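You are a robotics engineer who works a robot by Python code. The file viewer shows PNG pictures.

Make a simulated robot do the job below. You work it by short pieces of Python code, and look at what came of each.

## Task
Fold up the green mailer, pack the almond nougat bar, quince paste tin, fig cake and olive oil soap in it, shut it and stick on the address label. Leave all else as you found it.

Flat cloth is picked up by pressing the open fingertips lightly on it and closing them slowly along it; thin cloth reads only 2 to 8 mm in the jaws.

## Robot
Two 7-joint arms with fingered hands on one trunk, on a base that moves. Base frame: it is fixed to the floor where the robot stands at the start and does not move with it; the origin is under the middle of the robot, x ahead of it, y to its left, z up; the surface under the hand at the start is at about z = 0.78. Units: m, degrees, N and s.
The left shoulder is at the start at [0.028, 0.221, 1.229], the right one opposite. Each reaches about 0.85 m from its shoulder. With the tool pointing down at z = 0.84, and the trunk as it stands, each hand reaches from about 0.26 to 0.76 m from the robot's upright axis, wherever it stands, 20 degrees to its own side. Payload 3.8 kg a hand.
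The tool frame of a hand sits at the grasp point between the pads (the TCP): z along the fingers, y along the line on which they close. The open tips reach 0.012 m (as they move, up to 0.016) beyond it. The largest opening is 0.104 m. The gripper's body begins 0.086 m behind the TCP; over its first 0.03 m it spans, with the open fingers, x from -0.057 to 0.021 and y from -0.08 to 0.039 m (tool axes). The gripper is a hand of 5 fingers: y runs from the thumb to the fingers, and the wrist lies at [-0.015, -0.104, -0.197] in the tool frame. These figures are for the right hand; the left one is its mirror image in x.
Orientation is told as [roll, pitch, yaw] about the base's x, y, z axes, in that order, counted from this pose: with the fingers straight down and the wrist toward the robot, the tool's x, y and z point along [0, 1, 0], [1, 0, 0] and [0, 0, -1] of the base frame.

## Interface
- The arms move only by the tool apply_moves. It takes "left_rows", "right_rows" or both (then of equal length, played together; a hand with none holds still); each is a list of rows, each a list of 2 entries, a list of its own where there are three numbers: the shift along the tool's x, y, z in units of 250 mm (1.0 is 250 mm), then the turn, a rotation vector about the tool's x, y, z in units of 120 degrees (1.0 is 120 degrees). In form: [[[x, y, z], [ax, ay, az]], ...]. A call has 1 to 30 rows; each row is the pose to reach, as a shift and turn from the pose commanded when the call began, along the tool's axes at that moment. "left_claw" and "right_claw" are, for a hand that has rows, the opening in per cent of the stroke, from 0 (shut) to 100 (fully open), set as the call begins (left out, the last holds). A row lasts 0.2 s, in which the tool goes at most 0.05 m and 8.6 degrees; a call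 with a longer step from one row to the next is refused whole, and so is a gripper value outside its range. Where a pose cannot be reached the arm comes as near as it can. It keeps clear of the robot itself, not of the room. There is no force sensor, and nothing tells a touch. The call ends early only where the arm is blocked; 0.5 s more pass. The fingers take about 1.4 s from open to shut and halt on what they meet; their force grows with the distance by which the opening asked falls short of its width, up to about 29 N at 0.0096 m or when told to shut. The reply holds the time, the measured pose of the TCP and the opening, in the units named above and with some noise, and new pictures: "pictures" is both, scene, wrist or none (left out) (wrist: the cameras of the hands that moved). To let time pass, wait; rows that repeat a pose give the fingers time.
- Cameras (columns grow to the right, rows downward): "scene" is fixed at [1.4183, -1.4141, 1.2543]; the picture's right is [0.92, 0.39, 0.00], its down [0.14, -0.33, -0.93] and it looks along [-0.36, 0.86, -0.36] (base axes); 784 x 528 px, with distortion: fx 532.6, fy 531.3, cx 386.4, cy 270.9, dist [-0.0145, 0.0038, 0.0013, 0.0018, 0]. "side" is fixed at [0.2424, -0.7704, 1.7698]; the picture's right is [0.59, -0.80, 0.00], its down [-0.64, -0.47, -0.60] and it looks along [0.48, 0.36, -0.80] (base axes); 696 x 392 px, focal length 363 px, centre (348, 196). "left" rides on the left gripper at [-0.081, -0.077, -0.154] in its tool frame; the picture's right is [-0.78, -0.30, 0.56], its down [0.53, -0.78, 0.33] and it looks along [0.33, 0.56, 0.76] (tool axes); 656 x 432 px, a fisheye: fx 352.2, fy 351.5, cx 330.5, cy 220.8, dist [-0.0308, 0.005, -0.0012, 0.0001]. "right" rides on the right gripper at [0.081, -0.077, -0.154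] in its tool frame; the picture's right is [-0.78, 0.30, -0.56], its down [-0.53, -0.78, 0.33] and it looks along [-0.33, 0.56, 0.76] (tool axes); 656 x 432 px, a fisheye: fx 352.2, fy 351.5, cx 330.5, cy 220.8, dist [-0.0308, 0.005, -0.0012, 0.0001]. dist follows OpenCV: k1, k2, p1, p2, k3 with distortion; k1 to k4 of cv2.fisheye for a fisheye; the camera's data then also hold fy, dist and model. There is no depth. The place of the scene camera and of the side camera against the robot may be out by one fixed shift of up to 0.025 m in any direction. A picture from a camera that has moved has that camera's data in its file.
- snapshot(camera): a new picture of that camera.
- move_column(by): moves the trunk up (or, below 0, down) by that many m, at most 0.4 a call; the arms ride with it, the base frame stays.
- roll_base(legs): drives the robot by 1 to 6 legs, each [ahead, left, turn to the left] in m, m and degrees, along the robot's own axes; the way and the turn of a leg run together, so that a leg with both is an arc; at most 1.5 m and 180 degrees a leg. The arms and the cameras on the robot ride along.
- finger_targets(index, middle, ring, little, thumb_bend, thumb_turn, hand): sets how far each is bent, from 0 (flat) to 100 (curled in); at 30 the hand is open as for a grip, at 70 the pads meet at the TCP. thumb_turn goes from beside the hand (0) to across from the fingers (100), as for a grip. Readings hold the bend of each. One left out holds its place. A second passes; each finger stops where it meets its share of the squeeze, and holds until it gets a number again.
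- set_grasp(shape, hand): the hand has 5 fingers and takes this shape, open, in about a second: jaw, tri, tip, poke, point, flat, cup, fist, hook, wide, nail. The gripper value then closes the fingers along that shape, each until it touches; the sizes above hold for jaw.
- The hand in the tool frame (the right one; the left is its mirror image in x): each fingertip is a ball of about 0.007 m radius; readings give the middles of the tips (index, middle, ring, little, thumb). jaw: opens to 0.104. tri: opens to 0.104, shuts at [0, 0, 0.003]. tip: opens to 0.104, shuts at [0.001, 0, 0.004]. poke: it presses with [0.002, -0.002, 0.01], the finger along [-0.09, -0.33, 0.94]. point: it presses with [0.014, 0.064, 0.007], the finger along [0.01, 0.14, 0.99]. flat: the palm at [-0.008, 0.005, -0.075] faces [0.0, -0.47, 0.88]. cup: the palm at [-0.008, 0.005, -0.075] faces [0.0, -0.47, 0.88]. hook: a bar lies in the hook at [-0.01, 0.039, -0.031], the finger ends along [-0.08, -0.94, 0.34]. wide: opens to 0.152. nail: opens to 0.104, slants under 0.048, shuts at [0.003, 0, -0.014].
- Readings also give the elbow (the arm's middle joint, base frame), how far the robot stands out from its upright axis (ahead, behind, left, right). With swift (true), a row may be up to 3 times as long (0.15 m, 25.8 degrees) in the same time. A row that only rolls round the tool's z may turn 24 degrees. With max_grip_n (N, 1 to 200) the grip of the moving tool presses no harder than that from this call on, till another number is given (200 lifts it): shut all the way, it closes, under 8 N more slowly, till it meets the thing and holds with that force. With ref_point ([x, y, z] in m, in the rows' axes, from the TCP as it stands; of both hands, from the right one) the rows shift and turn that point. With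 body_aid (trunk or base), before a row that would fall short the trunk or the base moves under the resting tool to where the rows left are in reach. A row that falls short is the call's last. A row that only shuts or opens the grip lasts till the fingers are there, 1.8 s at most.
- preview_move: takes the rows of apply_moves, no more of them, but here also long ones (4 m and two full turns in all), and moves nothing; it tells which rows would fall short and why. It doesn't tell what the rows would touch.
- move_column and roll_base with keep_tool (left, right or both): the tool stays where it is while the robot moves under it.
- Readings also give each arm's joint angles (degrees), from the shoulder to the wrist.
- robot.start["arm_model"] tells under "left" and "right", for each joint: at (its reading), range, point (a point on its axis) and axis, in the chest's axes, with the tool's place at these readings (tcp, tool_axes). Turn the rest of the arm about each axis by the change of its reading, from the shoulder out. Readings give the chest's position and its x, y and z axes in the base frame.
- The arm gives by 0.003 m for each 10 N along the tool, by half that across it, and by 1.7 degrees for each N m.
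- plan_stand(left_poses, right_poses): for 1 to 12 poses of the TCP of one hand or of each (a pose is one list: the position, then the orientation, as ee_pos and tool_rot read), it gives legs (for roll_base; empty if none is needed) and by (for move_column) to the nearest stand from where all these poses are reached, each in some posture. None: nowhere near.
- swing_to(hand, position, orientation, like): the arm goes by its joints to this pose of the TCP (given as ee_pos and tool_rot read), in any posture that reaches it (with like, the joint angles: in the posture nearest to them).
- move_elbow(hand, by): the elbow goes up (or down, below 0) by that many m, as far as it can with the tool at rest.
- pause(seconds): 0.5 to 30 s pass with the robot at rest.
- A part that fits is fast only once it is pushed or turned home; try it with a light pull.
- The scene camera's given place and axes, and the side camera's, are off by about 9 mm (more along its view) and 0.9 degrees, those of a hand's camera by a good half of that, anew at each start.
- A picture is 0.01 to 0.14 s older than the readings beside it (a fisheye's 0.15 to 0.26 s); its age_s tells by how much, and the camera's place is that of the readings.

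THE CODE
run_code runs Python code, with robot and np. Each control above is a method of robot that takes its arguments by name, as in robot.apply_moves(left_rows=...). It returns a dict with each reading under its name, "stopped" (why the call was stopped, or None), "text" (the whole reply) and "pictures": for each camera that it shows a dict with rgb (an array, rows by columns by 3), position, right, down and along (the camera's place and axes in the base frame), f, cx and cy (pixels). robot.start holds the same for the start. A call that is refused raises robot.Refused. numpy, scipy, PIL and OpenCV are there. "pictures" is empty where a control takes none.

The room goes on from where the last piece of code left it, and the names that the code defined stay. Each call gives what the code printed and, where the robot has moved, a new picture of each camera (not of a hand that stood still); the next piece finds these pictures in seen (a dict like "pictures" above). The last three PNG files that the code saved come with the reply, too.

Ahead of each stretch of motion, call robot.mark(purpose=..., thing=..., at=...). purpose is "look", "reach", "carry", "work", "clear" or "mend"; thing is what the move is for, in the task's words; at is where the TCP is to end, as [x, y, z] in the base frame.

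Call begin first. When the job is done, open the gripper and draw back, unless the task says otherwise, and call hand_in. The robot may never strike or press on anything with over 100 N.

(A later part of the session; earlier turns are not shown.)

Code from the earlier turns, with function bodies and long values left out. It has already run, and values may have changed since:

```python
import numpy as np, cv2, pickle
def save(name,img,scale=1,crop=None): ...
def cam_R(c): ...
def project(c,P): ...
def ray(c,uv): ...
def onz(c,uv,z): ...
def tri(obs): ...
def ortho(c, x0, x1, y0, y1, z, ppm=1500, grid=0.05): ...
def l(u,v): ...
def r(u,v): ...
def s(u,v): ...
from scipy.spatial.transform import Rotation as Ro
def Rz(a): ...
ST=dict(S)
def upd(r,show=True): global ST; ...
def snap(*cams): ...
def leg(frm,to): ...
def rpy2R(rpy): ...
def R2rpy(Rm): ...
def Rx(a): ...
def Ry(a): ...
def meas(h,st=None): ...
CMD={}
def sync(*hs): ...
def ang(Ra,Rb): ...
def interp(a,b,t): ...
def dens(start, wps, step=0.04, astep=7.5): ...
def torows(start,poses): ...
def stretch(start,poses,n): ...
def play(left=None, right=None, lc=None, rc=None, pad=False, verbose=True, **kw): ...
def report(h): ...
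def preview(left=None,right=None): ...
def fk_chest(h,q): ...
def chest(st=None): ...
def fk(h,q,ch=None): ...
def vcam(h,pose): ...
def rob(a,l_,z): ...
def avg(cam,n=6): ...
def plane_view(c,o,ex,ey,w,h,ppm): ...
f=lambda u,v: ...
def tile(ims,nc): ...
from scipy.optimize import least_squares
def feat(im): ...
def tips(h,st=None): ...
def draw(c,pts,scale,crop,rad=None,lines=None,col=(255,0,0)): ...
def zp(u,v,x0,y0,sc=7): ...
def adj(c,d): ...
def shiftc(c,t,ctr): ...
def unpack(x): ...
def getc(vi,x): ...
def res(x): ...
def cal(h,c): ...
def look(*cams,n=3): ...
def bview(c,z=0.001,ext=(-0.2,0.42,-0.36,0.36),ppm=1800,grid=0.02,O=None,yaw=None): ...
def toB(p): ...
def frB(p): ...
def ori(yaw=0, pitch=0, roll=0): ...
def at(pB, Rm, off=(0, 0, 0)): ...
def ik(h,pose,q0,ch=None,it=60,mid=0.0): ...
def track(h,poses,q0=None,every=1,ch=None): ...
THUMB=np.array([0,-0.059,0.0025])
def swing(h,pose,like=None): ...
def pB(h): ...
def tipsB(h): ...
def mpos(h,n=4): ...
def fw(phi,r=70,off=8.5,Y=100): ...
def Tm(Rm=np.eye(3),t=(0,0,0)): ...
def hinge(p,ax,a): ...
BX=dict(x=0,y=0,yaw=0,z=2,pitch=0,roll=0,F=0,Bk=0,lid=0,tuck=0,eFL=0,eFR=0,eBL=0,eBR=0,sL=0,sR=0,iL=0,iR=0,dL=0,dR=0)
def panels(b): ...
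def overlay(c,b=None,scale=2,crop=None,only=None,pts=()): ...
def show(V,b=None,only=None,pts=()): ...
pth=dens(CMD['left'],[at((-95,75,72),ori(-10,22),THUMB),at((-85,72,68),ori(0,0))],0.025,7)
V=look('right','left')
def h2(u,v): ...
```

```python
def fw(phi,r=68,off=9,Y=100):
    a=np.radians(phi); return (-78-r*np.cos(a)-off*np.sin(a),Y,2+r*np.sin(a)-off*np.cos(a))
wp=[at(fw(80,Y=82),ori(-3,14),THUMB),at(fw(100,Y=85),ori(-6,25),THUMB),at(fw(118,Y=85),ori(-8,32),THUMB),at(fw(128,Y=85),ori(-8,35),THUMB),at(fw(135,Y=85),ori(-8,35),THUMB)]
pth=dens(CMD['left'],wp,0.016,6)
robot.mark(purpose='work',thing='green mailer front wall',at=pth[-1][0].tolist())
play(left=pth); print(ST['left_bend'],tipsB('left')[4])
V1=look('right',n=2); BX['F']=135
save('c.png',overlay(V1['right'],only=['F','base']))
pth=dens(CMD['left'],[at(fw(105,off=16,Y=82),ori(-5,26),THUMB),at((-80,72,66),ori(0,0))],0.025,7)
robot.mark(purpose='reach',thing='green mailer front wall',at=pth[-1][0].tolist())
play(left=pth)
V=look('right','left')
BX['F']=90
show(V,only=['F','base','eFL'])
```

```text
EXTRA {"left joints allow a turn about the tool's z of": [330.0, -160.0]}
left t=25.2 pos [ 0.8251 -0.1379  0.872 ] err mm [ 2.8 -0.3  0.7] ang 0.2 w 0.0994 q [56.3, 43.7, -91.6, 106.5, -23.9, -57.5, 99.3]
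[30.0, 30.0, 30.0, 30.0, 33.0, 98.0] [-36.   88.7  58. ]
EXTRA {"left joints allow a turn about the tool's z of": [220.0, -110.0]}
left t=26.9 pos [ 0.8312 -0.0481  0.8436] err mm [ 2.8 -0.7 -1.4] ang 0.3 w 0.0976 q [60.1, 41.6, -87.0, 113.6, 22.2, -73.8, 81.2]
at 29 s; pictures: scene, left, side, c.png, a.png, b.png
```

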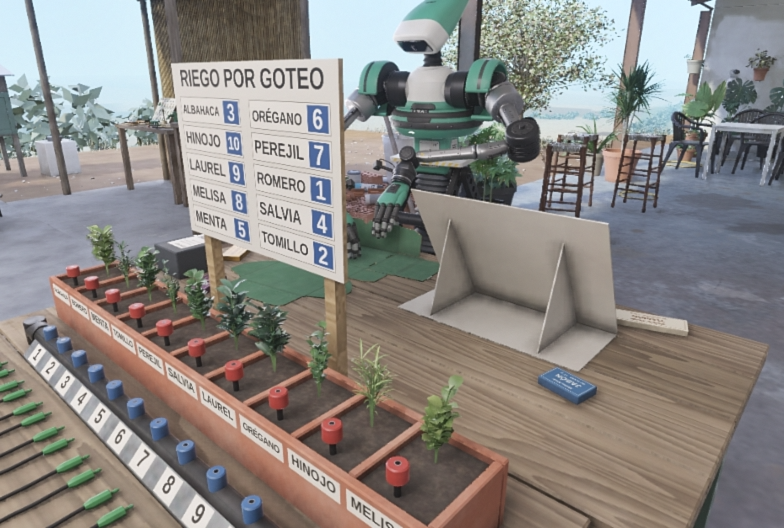

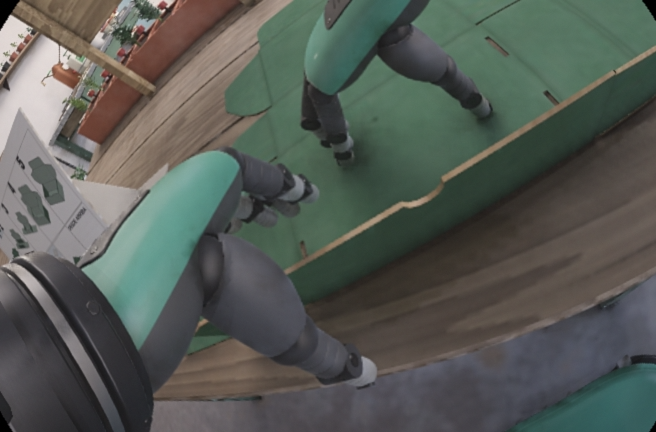

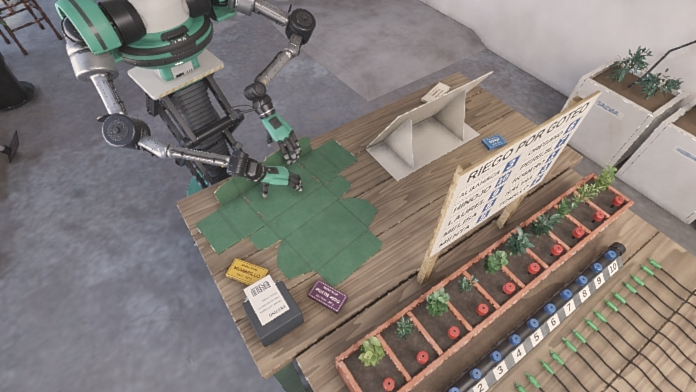

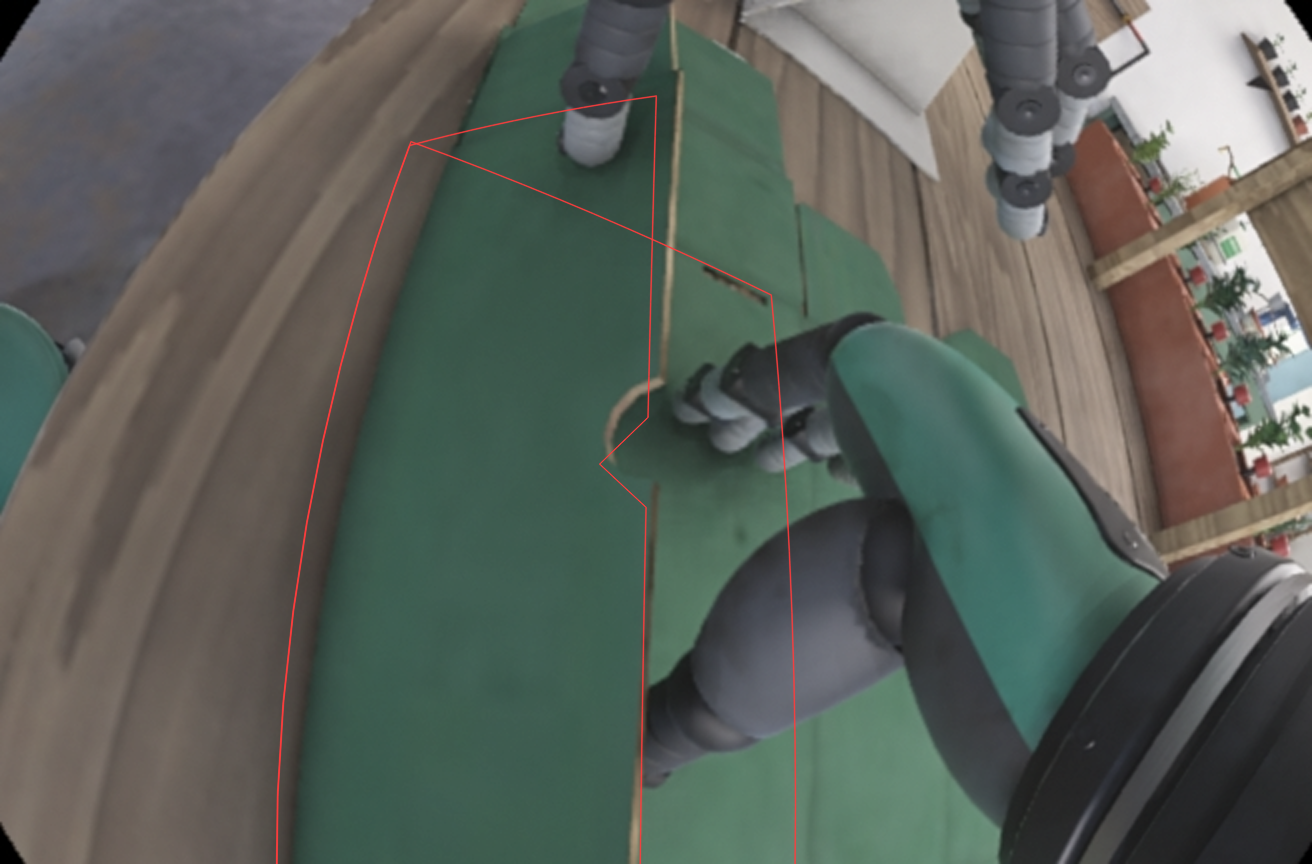

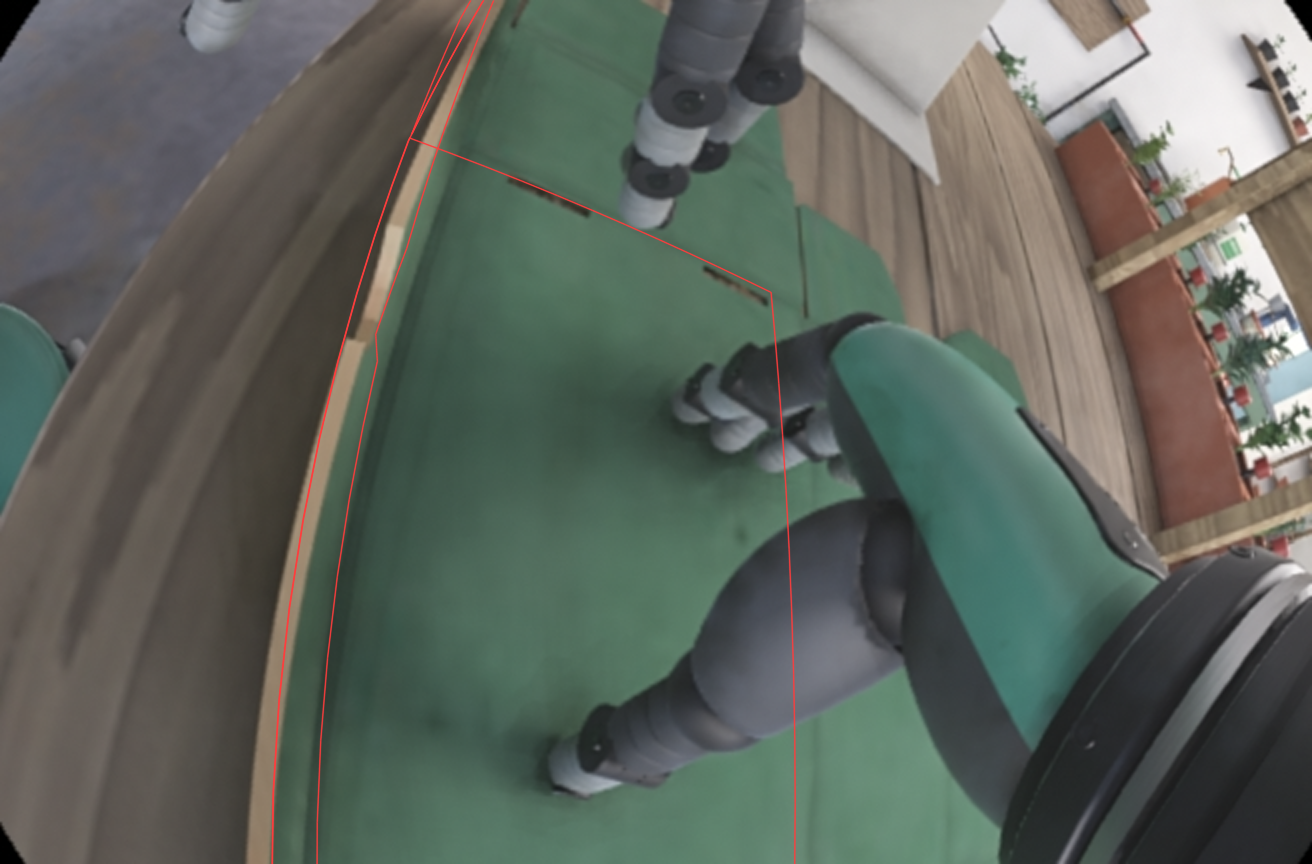

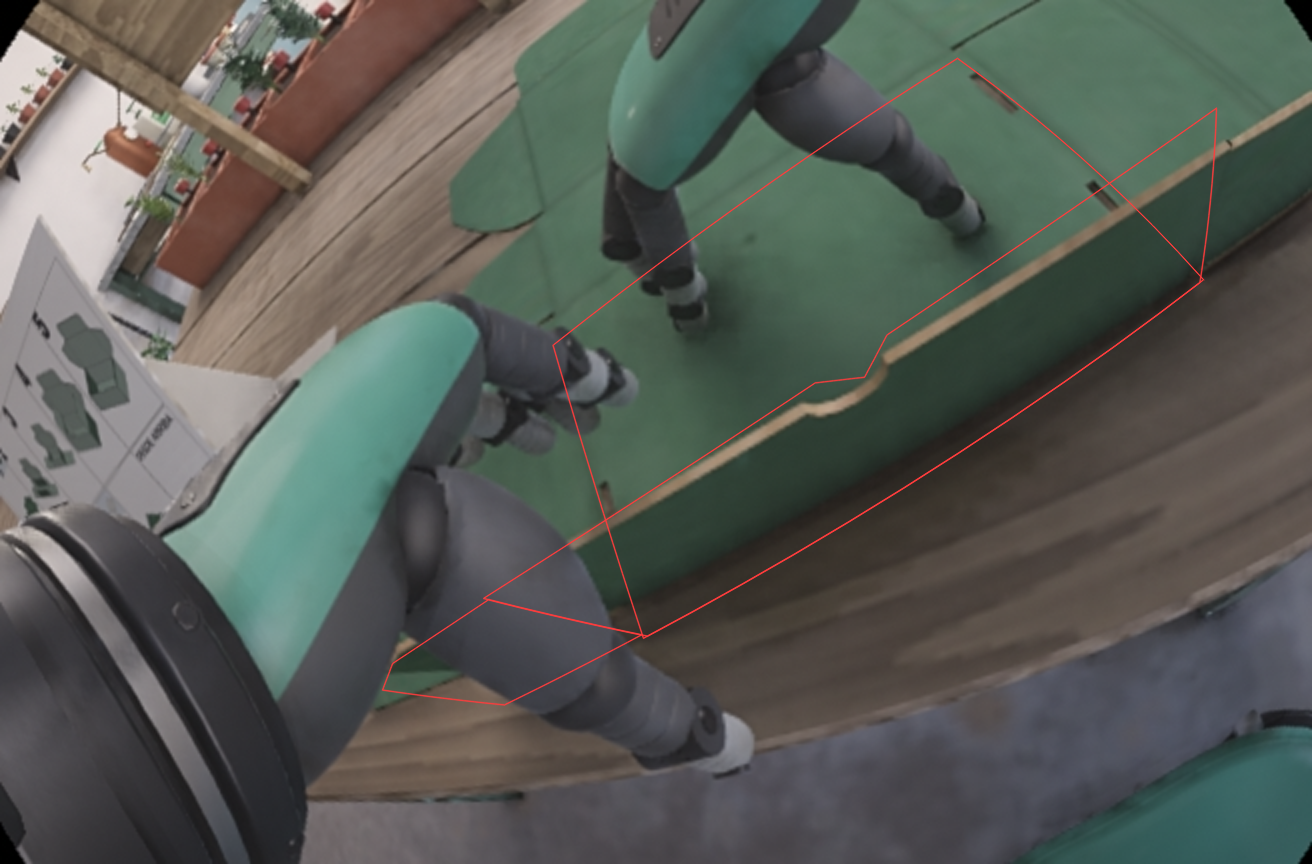

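```python
def frames(b):
    T0=Tm(Rz(b['yaw'])@Ry(b['pitch'])@Rx(b['roll']),(b['x'],b['y'],b['z'])); T={'base':T0}
    T['F']=T0@hinge((-79,0,0),(0,1,0),b['F']); T['Bk']=T0@hinge((79,0,0),(0,-1,0),b['Bk'])
    T['lid']=T['Bk']@hinge((162,0,0),(0,-1,0),b['lid']); T['tuck']=T['lid']@hinge((317,0,0),(0,-1,0),b['tuck'])
    for sd,s_ in(('L',1),('R',-1)):
        T['eF'+sd]=T['F']@hinge((0,120*s_,0),(s_,0,0),b['eF'+sd]); T['eB'+sd]=T['Bk']@hinge((0,120*s_,0),(s_,0,0),b['eB'+sd])
        T['s'+sd]=T0@hinge((0,123*s_,0),(s_,0,0),b['s'+sd]); T['i'+sd]=T['s'+sd]@hinge((0,208*s_,0),(s_,0,0),b['i'+sd]/2)@hinge((0,215*s_,0),(s_,0,0),b['i'+sd]/2)
        T['d'+sd]=T['lid']@hinge((0,112*s_,0),(s_,0,0),b['d'+sd])
    return T
def mp(pn,x,y,z=0,b=None): return (frames(b or BX)[pn]@np.array([x,y,z,1.]))[:3]
def fit(picks,free,b=None):
    b=dict(b or BX)
    def rs(x):
        bb={**b,**dict(zip(free,x))}; T=frames(bb)
        return np.concatenate([project(c,frB((T[pn]@np.array([xy[0],xy[1],0,1.]))[:3]/1000))-np.array(uv) for c,uv,pn,xy in picks]+[(x-np.array([b[k] for k in free]))*0.01])
    s_=least_squares(rs,[b[k] for k in free],loss='soft_l1'); b.update({k:round(float(v),1) for k,v in zip(free,s_.x)})
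    print({k:b[k] for k in free},'res',np.round(s_.fun[:2*len(picks)],1)); return b
Rr,Lc=V['right'],V['left']
BX=fit([(Rr,h2(548,197),'base',(-42.5,118)),(Rr,h2(737,286),'base',(42.5,118)),(Lc,h2(994,92),'base',(42.5,-118)),(Lc,h2(955,48),'base',(81,-122)),(Rr,h2(806,317),'base',(81,122)),
 (Rr,h2(356,340),'F',(-161,-11)),(Rr,h2(396,227),'F',(-161,11)),(Lc,h2(888,358),'F',(-161,-11)),(Lc,h2(805,407),'F',(-161,11))],['x','y','yaw','F'])
show(V)
print(ST['left_bend'],ST['left_grip_width'],pB('left'),pB('right'),ST['right_bend'])
```

```text
{'x': 12.9, 'y': -0.1, 'yaw': -3.0, 'F': 80.0} res [ 0.1 -0.6 -0.2  0.7  0.5 -0.8 -0.1 -0.1 -0.6 -0.1 -0.1  1.  -0.   0.7 -2.   1.  -0.7  0.5]
[30.0, 30.0, 30.0, 30.0, 35.0, 97.0] 0.0976 [-79.7  74.9  64.6] [15.3 -8.5 14.7] [30.0, 30.0, 30.0, 30.0, 34.0, 97.0]
at 29 s; pictures: a.png, b.png
```

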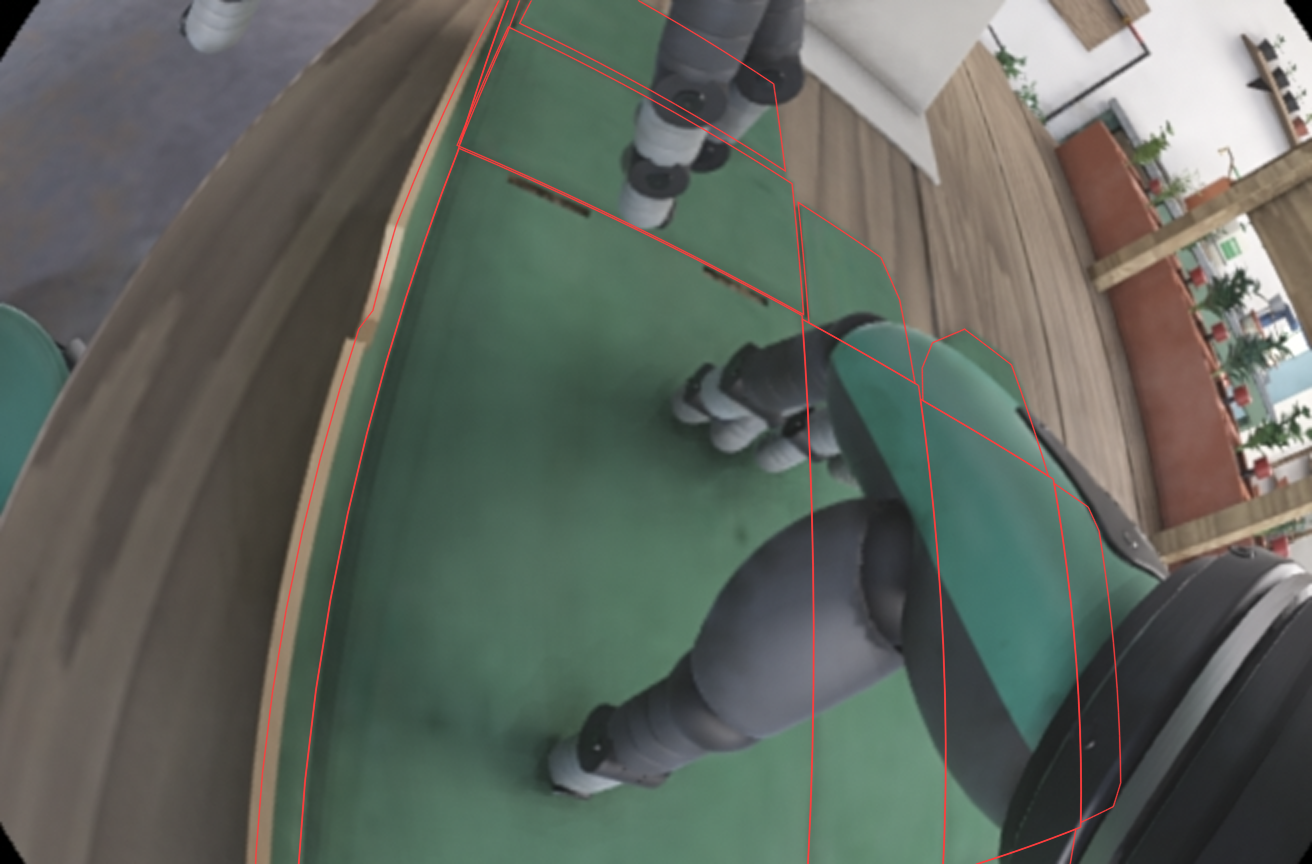

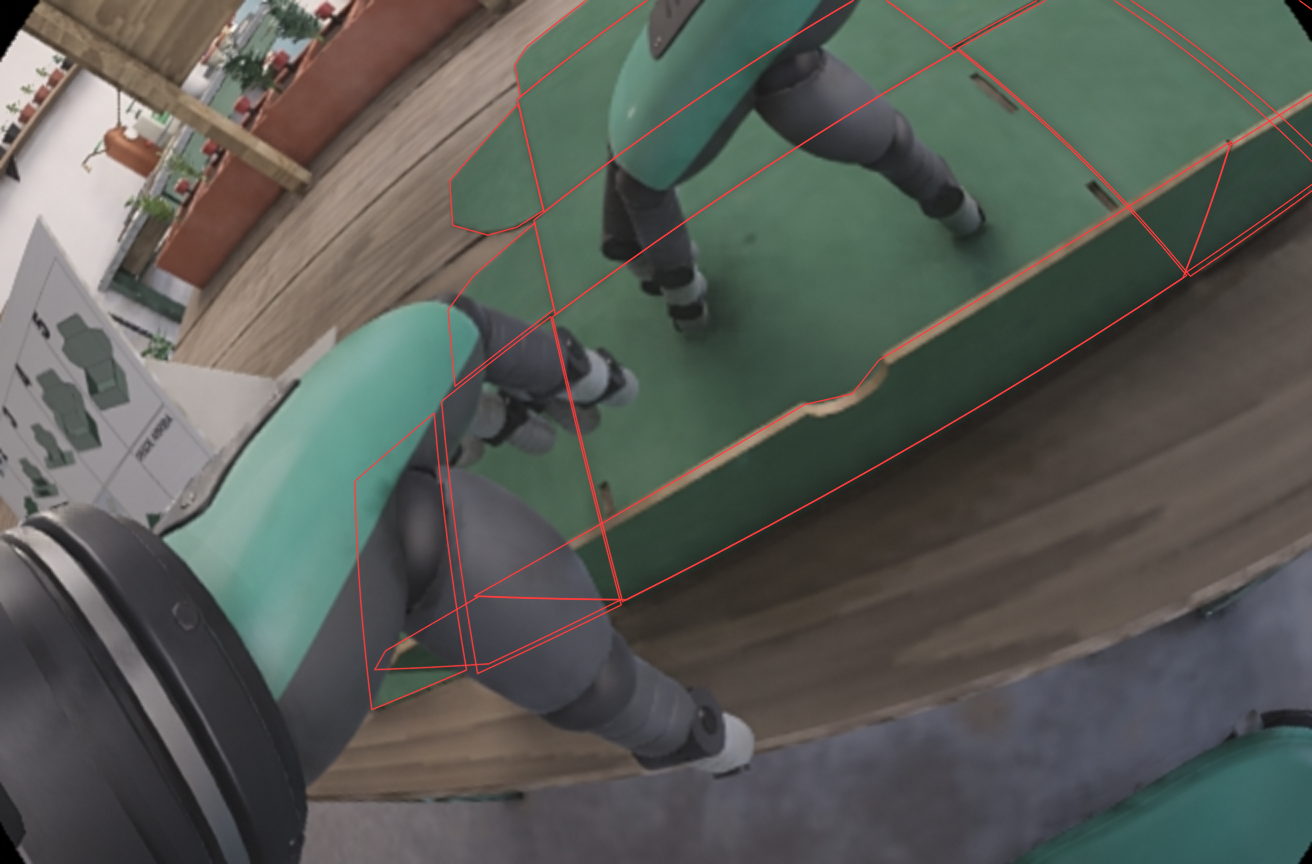

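```python
def shape(h,s_):
    r=upd(robot.set_grasp(shape=s_,hand=h)); print(s_,ST[h+'_bend'],ST[h+'_fingertips']); return r
Rr_=ori(80)
robot.mark(purpose='mend',thing='green mailer',at=at((42,-15,-7),Rr_)[0].tolist())
play(right=dens(CMD['right'],[at((20,-10,22),ori(72)),at((42,-15,22),Rr_)],0.02,6))
shape('right','wide')
print(tipsB('right'))
```

```text
EXTRA {"right joints allow a turn about the tool's z of": [150.0, -10.0]}
right t=30.1 pos [ 0.7258 -0.1556  0.8008] err mm [ 0.5  0.6 -0.2] ang 0.2 w 0.0989 q [58.1, 10.7, -58.2, 45.1, 82.7, -60.2, -63.7]
wide [14.0, 16.0, 15.0, 2.0, 0.0, 100.0] [[0.006, 0.0824, -0.0141], [-0.0115, 0.0819, -0.0125], [-0.0276, 0.0806, -0.0142], [-0.0449, 0.0763, -0.0359], [0.0006, -0.0825, -0.0151]]
[[ 50.1  67.7  36.1]
 [ 67.2  64.1  34.5]
 [ 82.8  59.9  36.1]
 [ 99.1  52.5  57.8]
 [ 26.1 -95.6  36.5]]
at 31 s; pictures: scene, right, side
```

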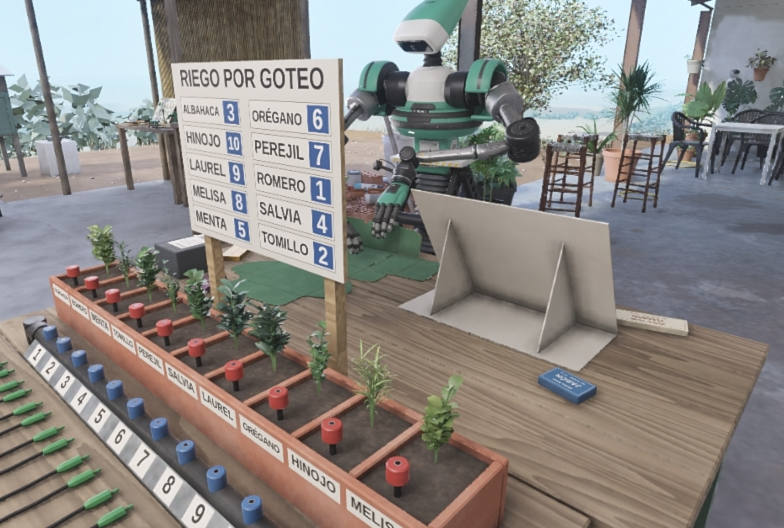

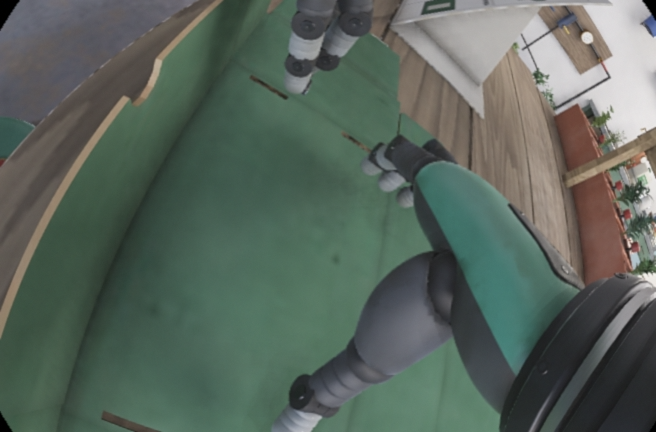

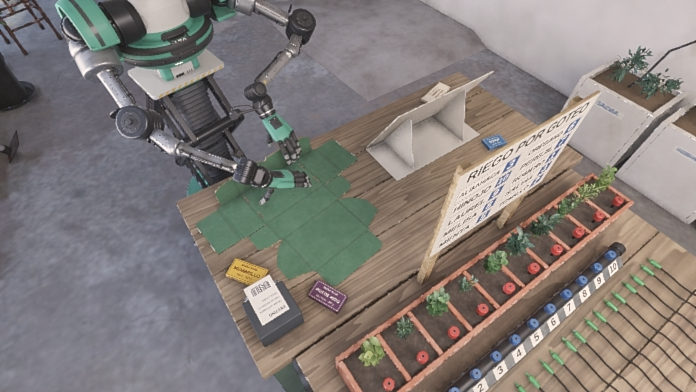

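```python
def bp(p,b=None):
    b=b or BX; return Rz(b['yaw'])@np.array(p,float)+np.array([b['x'],b['y'],0])
rp=dens(CMD['right'],[at((42,-15,2),Rr_)],0.01)+dens(at((42,-15,2),Rr_),[at((42,-15,-11),Rr_)],0.0035)
def fw(phi,r=68,off=9,Y=100):
    a=np.radians(phi); return bp((-79-r*np.cos(a)-off*np.sin(a),Y,2+r*np.sin(a)-off*np.cos(a)))
THUMB=np.array([0,-0.057,0.0025])
robot.mark(purpose='reach',thing='green mailer front wall',at=rp[-1][0].tolist())
play(right=rp,left=dens(CMD['left'],[at(fw(72,r=72,Y=80),ori(-5,16),THUMB)]))
print(pB('right'),ST['right_bend'],tipsB('right'))
wp=[at(fw(90,72,Y=80),ori(-6,22),THUMB),at(fw(105,70,Y=80),ori(-7,27),THUMB),at(fw(120,67,Y=80),ori(-8,32),THUMB),at(fw(130,65,Y=80),ori(-8,35),THUMB),at(fw(138,63,Y=80),ori(-8,35),THUMB)]
pth=dens(CMD['left'],wp,0.013,6)
robot.mark(purpose='work',thing='green mailer front wall',at=pth[-1][0].tolist())
play(left=pth); print(ST['left_bend'],tipsB('left')[4],pB('right'))
V=look('right',n=2); BX['F']=138
show(V)
```

```text
EXTRA {"left joints allow a turn about the tool's z of": [60.0, -80.0], "right joints allow a turn about the tool's z of": [100.0, 0.0]}
left t=33.6 pos [ 0.8311 -0.0886  0.8634] err mm [-0.3  1.  -1.4] ang 0.1 w 0.0976 q [59.5, 44.9, -89.1, 114.2, 4.1, -65.3, 84.9]
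right t=33.6 pos [ 0.726  -0.1583  0.7737] err mm [ 0.7 -2.1  5.7] ang 0.9 w 0.1513 q [57.5, 6.9, -56.9, 36.7, 83.8, -58.1, -70.3]
[ 44.  -14.1  -5.3] [14.0, 15.0, 13.0, 0.0, 0.0, 100.0] [[ 52.1  68.8  10.2]
 [ 69.1  66.2  10.3]
 [ 86.8  63.7  13.5]
 [103.   54.3  33.7]
 [ 28.8 -97.1   9.6]]
EXTRA {"left joints allow a turn about the tool's z of": [330.0, -160.0]}
left t=35.8 pos [ 0.8204 -0.1491  0.8644] err mm [ 2.9  1.6 -0.2] ang 0.6 w 0.0957 q [55.3, 41.7, -89.7, 103.1, -23.5, -55.7, 98.7]
[30.0, 30.0, 30.0, 30.0, 37.0, 97.0] [-25.   83.   52.2] [ 43.1 -14.6  -4.6]
at 36 s; pictures: scene, right, left, side, a.png
```

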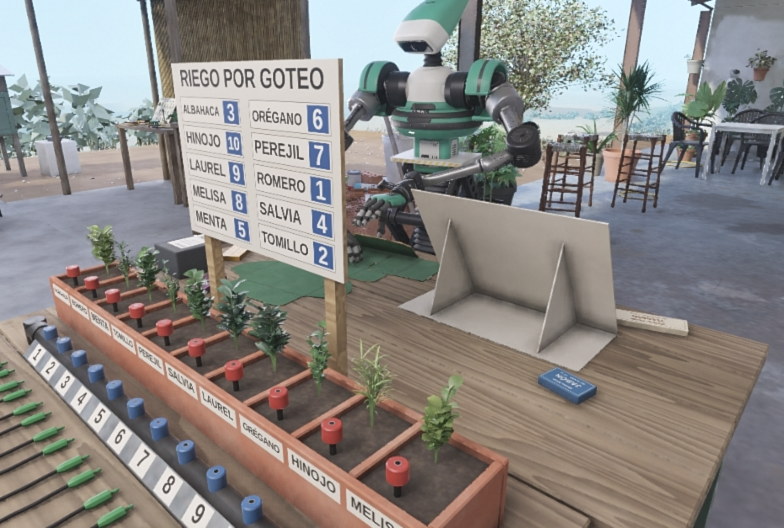

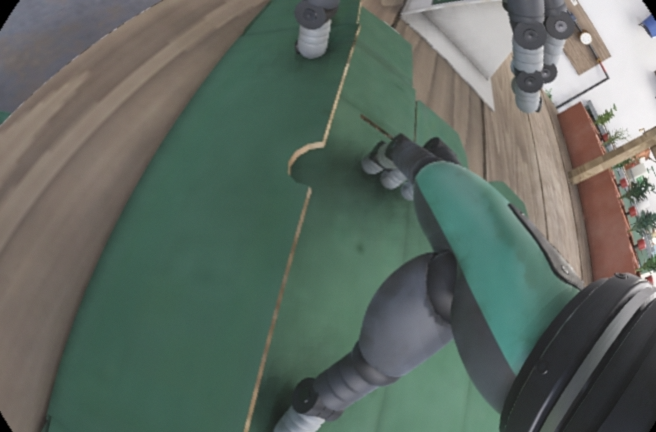

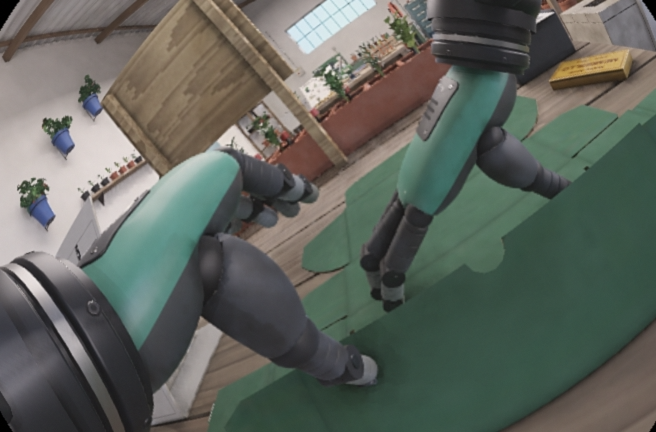

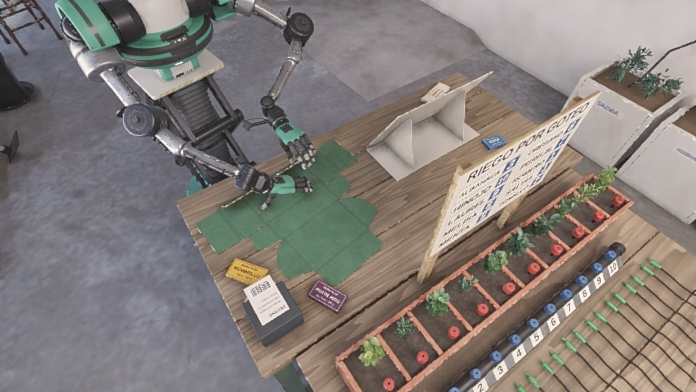

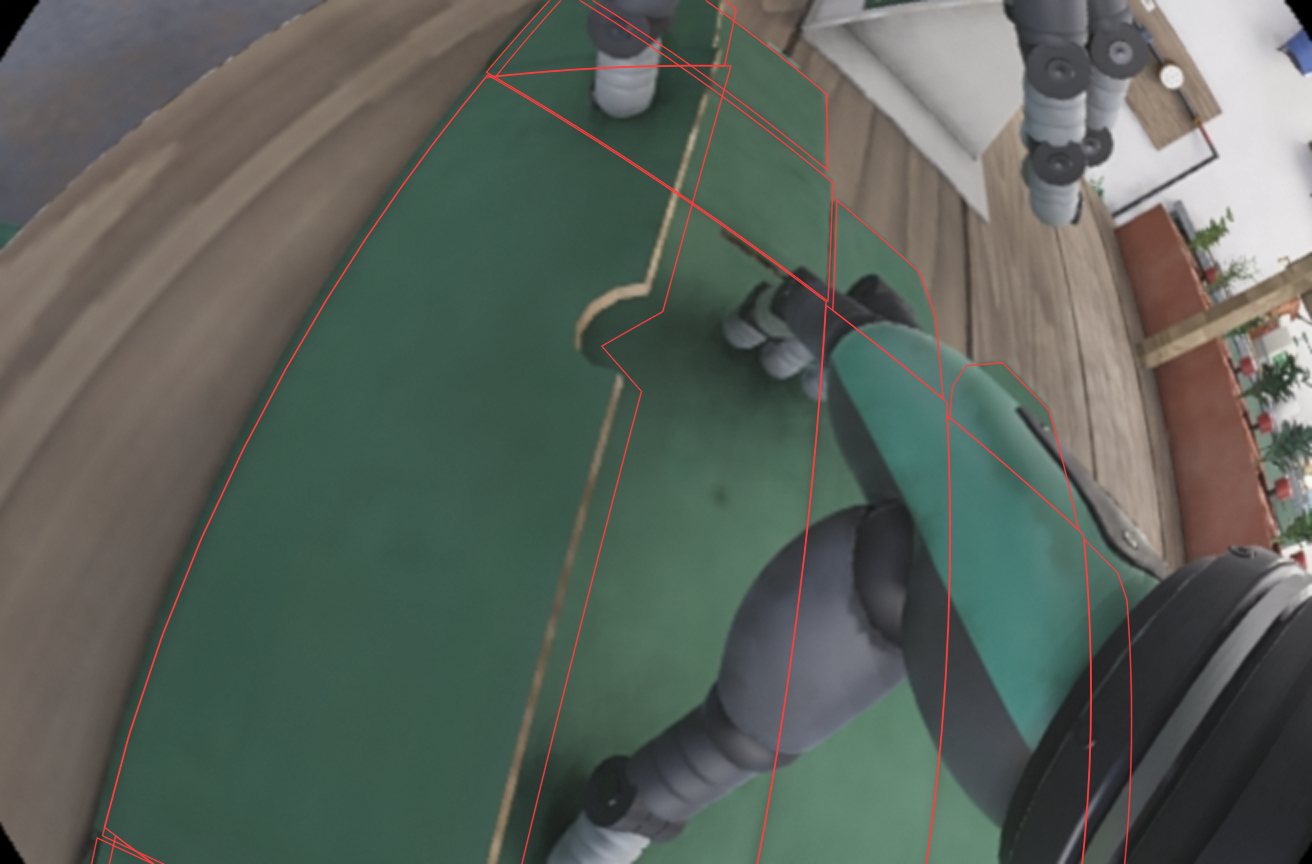

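```python
play(left=[at(fw(141,62,Y=80),ori(-8,35),THUMB),at(fw(142,62,Y=80),ori(-8,35),THUMB)],verbose=False)
lp=dens(CMD['left'],[at(fw(112,70,off=16,Y=78),ori(-6,27),THUMB),at(bp((-79,70,72)),ori(-3,4))],0.022,7)
robot.mark(purpose='reach',thing='green mailer front wall',at=at(bp((-79,40,62)),ori(-3))[0].tolist())
play(left=lp)
rp=dens(CMD['right'],[at((42,-25,40),Rr_),at((20,-200,95),ori(80,5)),at((0,-395,70),ori(80,10))],0.04,7)
lp=dens(CMD['left'],[at(bp((-79,40,62)),ori(-3))]); lp=[CMD['left']]*4+stretch(CMD['left'],lp,len(rp)-4)
print(preview(lp,rp))
play(left=lp,right=rp)
V=look('left','right'); BX['F']=90
show(V)
```

```text
EXTRA {"left joints allow a turn about the tool's z of": [330.0, -160.0]}
EXTRA {"left joints allow a turn about the tool's z of": [60.0, -110.0]}
left t=41.4 pos [ 0.8289 -0.0675  0.8494] err mm [ 1.  -2.3 -1.6] ang 0.2 w 0.1038 q [60.6, 42.2, -87.2, 112.1, 19.2, -69.4, 79.4]
every row is in reach
left fingertips at the last pose, as now bent (base frame): [[0.783, -0.116, 0.837], [0.799, -0.12, 0.836], [0.816, -0.124, 0.84], [0.831, -0.124, 0.859], [0.811, -0.001, 0.838]]
right fingertips at the last pose, as now bent (base frame): [[0.432, -0.081, 0.877], [0.427, -0.097, 0.876], [0.422, -0.113, 0.88], [0.407, -0.127, 0.9], [0.273, -0.036, 0.85]]
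EXTRA {"left joints allow a turn about the tool's z of": [210.0, -120.0], "right joints allow a turn about the tool's z of": [230.0, 0.0]}
left t=44.9 pos [ 0.798  -0.0606  0.8409] err mm [-0.4 -1.1 -0.1] ang 0.1 w 0.1038 q [61.8, 35.5, -87.8, 107.3, 23.7, -72.1, 78.7]
right t=44.9 pos [ 0.3527 -0.0642  0.849 ] err mm [-2.1 -2.2  0. ] ang 0.0 w 0.1512 q [59.4, 39.6, -40.5, 25.1, 102.0, -89.6, -107.6]
at 45 s; pictures: scene, right, left, side, a.png, b.png
```

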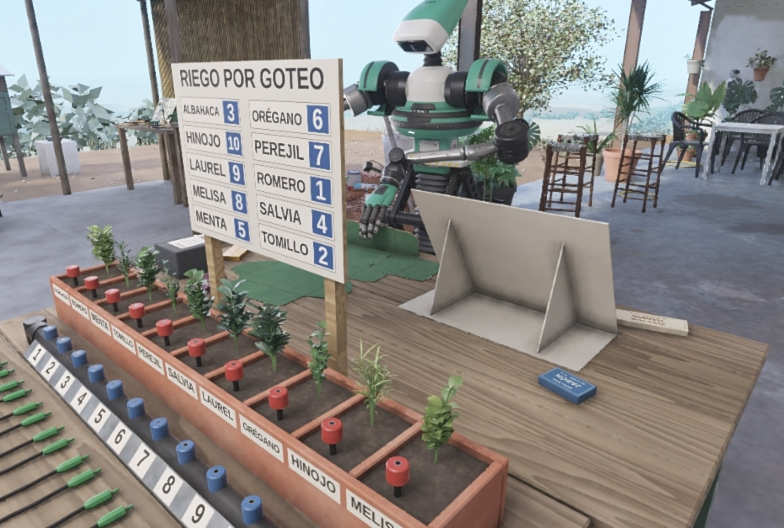

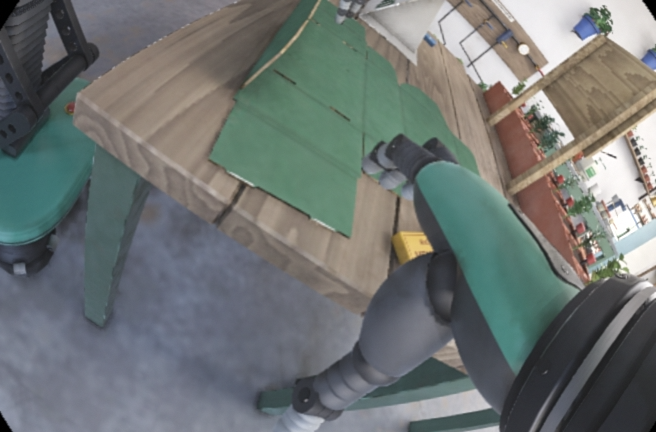

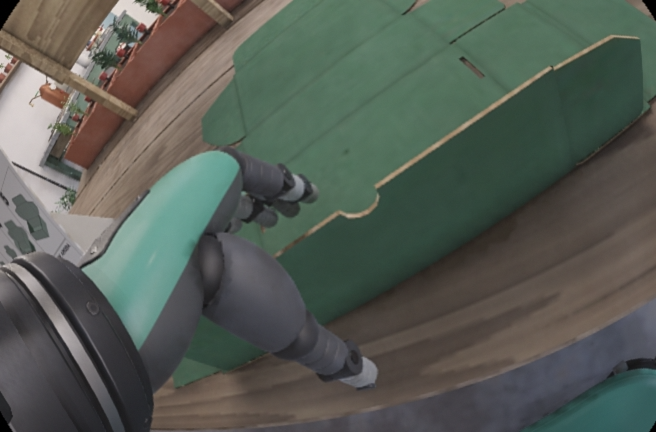

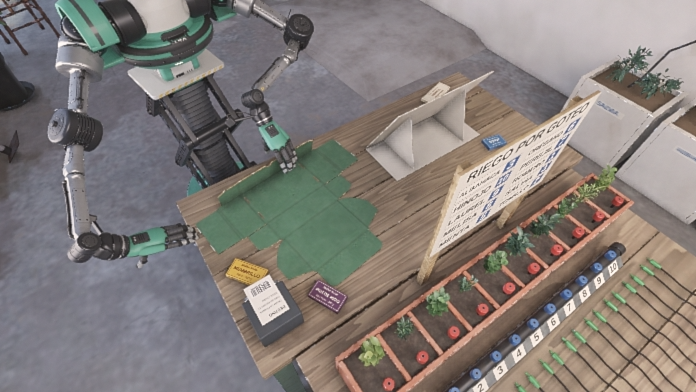

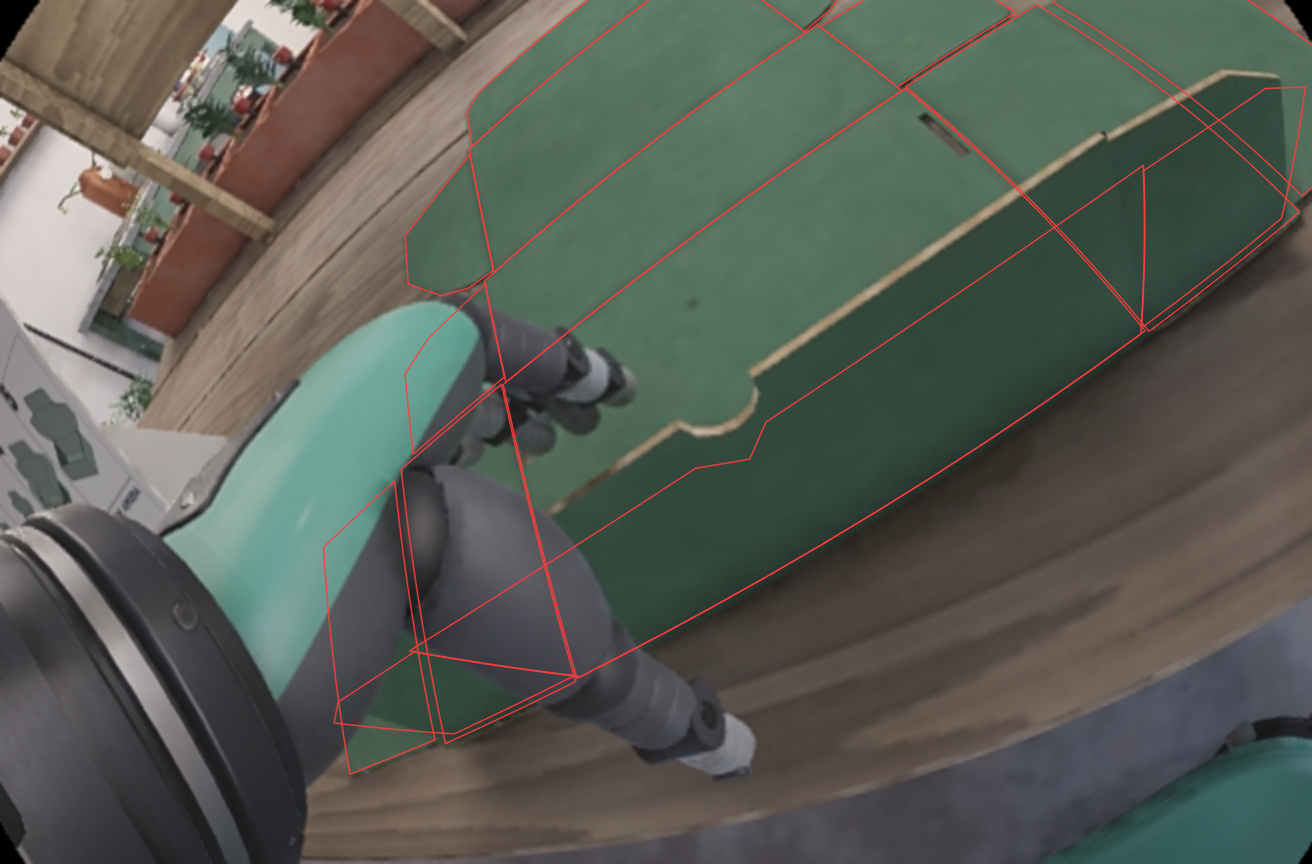

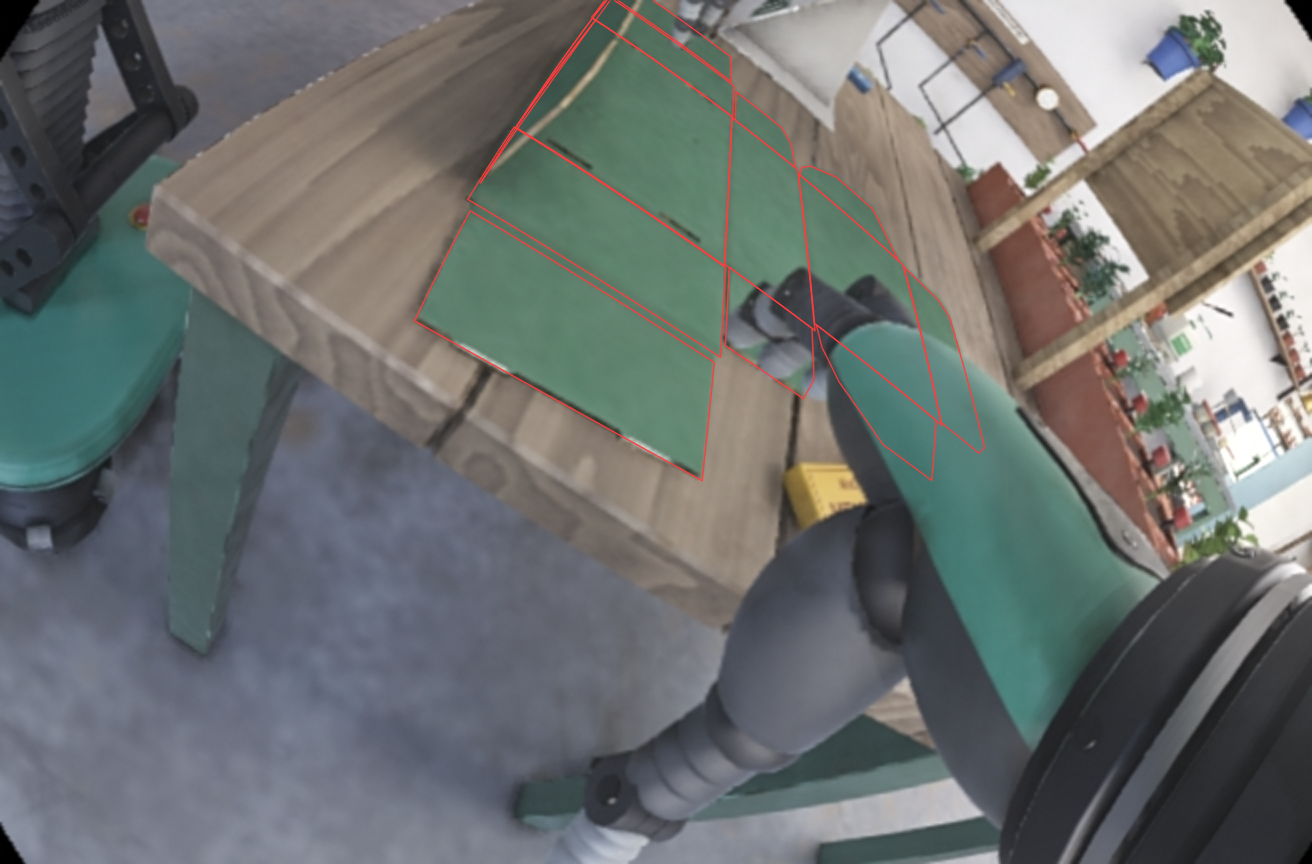

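```python
Lc=V['left']
BX=fit([(Lc,h2(944,135),'base',(42.5,-118)),(Lc,h2(902,87),'base',(81,-122)),(Lc,h2(490,272),'base',(163,113)),(Lc,h2(754,374),'F',(-161,-11)),(Lc,h2(680,424),'F',(-161,11)),(Lc,h2(1102,134),'F',(-161,-120)),(V['right'],h2(416,320),'base',(-74,-296)),(V['right'],h2(701,478),'base',(74,-296))],['x','y','yaw','F'])
IDXF=np.array([0.014,0.106,-0.022])
def rpath_back(x0,y0,yaw=80):
    out=[at((x0+150,y0-215,12),ori(yaw,13),IDXF),at((x0+152,y0-95,12),ori(yaw,13),IDXF)]
    for phi in (20,45,70,95,120,130):
        a=np.radians(phi); out.append(at((x0+79+73*np.cos(a)+10*np.sin(a),y0-95,2+73*np.sin(a)-10*np.cos(a)),ori(yaw,20),IDXF))
    return out
for dz in (-0.06,-0.12):
    ch=(chest()[0]+[0,0,dz],chest()[1]); print(dz)
    track('right',dens(CMD['right'],rpath_back(-90,-30),0.1,30),ch=ch)
    track('left',dens(CMD['left'],[at((-150,10,170),ori(0,-12)),at((-170,10,62),ori(0,0)),at((-80,-70,12),ori(-20,-20),IDXF*[-1,1,1])],0.1,30),ch=ch)
```

```text
{'x': 11.9, 'y': -0.2, 'yaw': -2.8, 'F': 101.6} res [ 0.1 -1.   0.3 -0.   0.9  1.  -1.   0.3  0.3 -0.1 -0.5  0.8 -0.9  0.8  0.5  1.1]
-0.06
0 [  70   30  -41    6   97  -91 -114] err 0.0060 elbow [-251. -348.  305.] wrist [  14. -509.  193.]
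1 [  52   33  -28   32   92  -82 -103] err 0.0544 elbow [-294. -368.  242.] wrist [   6. -470.  153.]
2 [  63   22  -30   12   89  -82 -109] err 0.0189 elbow [-251. -318.  271.] wrist [  33. -425.  141.]
3 [  64   17  -30   11   88  -79 -107] err 0.0006 elbow [-242. -291.  270.] wrist [  48. -371.  136.]
4 [  56   20  -25   20   91  -80 -106] err 0.0155 elbow [-263. -307.  242.] wrist [  33. -380.  116.]
5 [ 52  24 -24  34  92 -82 -98] err 0.0000 elbow [-281. -327.  227.] wrist [  31. -384.  139.]
6 [ 42  30 -22  53  93 -81 -89] err 0.0000 elbow [-318. -355.  203.] wrist [   7. -384.  160.]
7 [ 34  34 -20  67  95 -80 -83] err 0.0001 elbow [-352. -376.  190.] wrist [ -24. -384.  168.]
8 [ 26  37 -17  76  96 -78 -81] err 0.0000 elbow [-384. -391.  181.] wrist [ -55. -384.  163.]
9 [ 23  38 -17  78  97 -77 -81] err 0.0000 elbow [-395. -395.  178.] wrist [ -66. -384.  157.]
0 [ 70  35 -79 120  41 -91  78] err 0.0000 elbow [-263.  364.  293.] wrist [-190.   44.  323.]
1 [  74   30  -73  123   53 -103   83] err 0.0002 elbow [-247.  343.  307.] wrist [-211.   25.  385.]
2 [ 69  32 -82 127  39 -98  87] err 0.0002 elbow [-260.  352.  285.] wrist [-243.   25.  323.]
3 [ 65  33 -91 128  24 -94  93] err 0.0002 elbow [-272.  354.  263.] wrist [-275.   25.  259.]
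4 [ 67  27 -89 112  49 -82  66] err 0.0002 elbow [-256.  328.  269.] wrist [-200.    4.  249.]
-0.12
0 [ 64  41 -40  33 102 -92 -97] err 0.0001 elbow [-287. -397.  232.] wrist [  18. -512.  191.]
1 [  63   34  -38   25   99  -87 -103] err 0.0248 elbow [-272. -367.  219.] wrist [  27. -481.  142.]
2 [ 63  29 -39  25  99 -85 -99] err 0.0001 elbow [-260. -344.  215.] wrist [  47. -431.  135.]
3 [ 57  29 -39  41  98 -79 -88] err 0.0001 elbow [-276. -347.  190.] wrist [  48. -371.  135.]
4 [ 57  27 -36  34 103 -80 -95] err 0.0002 elbow [-272. -337.  188.] wrist [  45. -384.  110.]
5 [ 52  33 -35  49 104 -79 -87] err 0.0000 elbow [-295. -365.  179.] wrist [  32. -384.  139.]
6 [ 46  39 -33  63 105 -78 -80] err 0.0002 elbow [-322. -392.  172.] wrist [   7. -384.  160.]
7 [ 40  45 -31  75 107 -75 -76] err 0.0001 elbow [-352. -415.  168.] wrist [ -24. -384.  168.]
8 [ 33  49 -29  83 109 -72 -75] err 0.0000 elbow [-381. -433.  167.] wrist [ -55. -384.  163.]
9 [ 30  51 -28  86 110 -71 -75] err 0.0000 elbow [-391. -438.  166.] wrist [ -66. -384.  157.]
0 [ 76  34 -74 121  49 -97  77] err 0.0000 elbow [-253.  361.  257.] wrist [-190.   44.  323.]
1 [  80   28  -68  122   61 -108   82] err 0.0001 elbow [-236.  335.  275.] wrist [-211.   25.  385.]
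2 [  75   31  -76  128   48 -104   87] err 0.0003 elbow [-247.  347.  252.] wrist [-243.   25.  323.]
3 [  71   32  -86  132   33 -100   92] err 0.0003 elbow [-258.  353.  230.] wrist [-275.   25.  259.]
4 [ 72  27 -83 116  55 -88  66] err 0.0002 elbow [-247.  330.  230.] wrist [-200.    4.  249.]
at 45 s; pictures: none, as the robot has not moved
```

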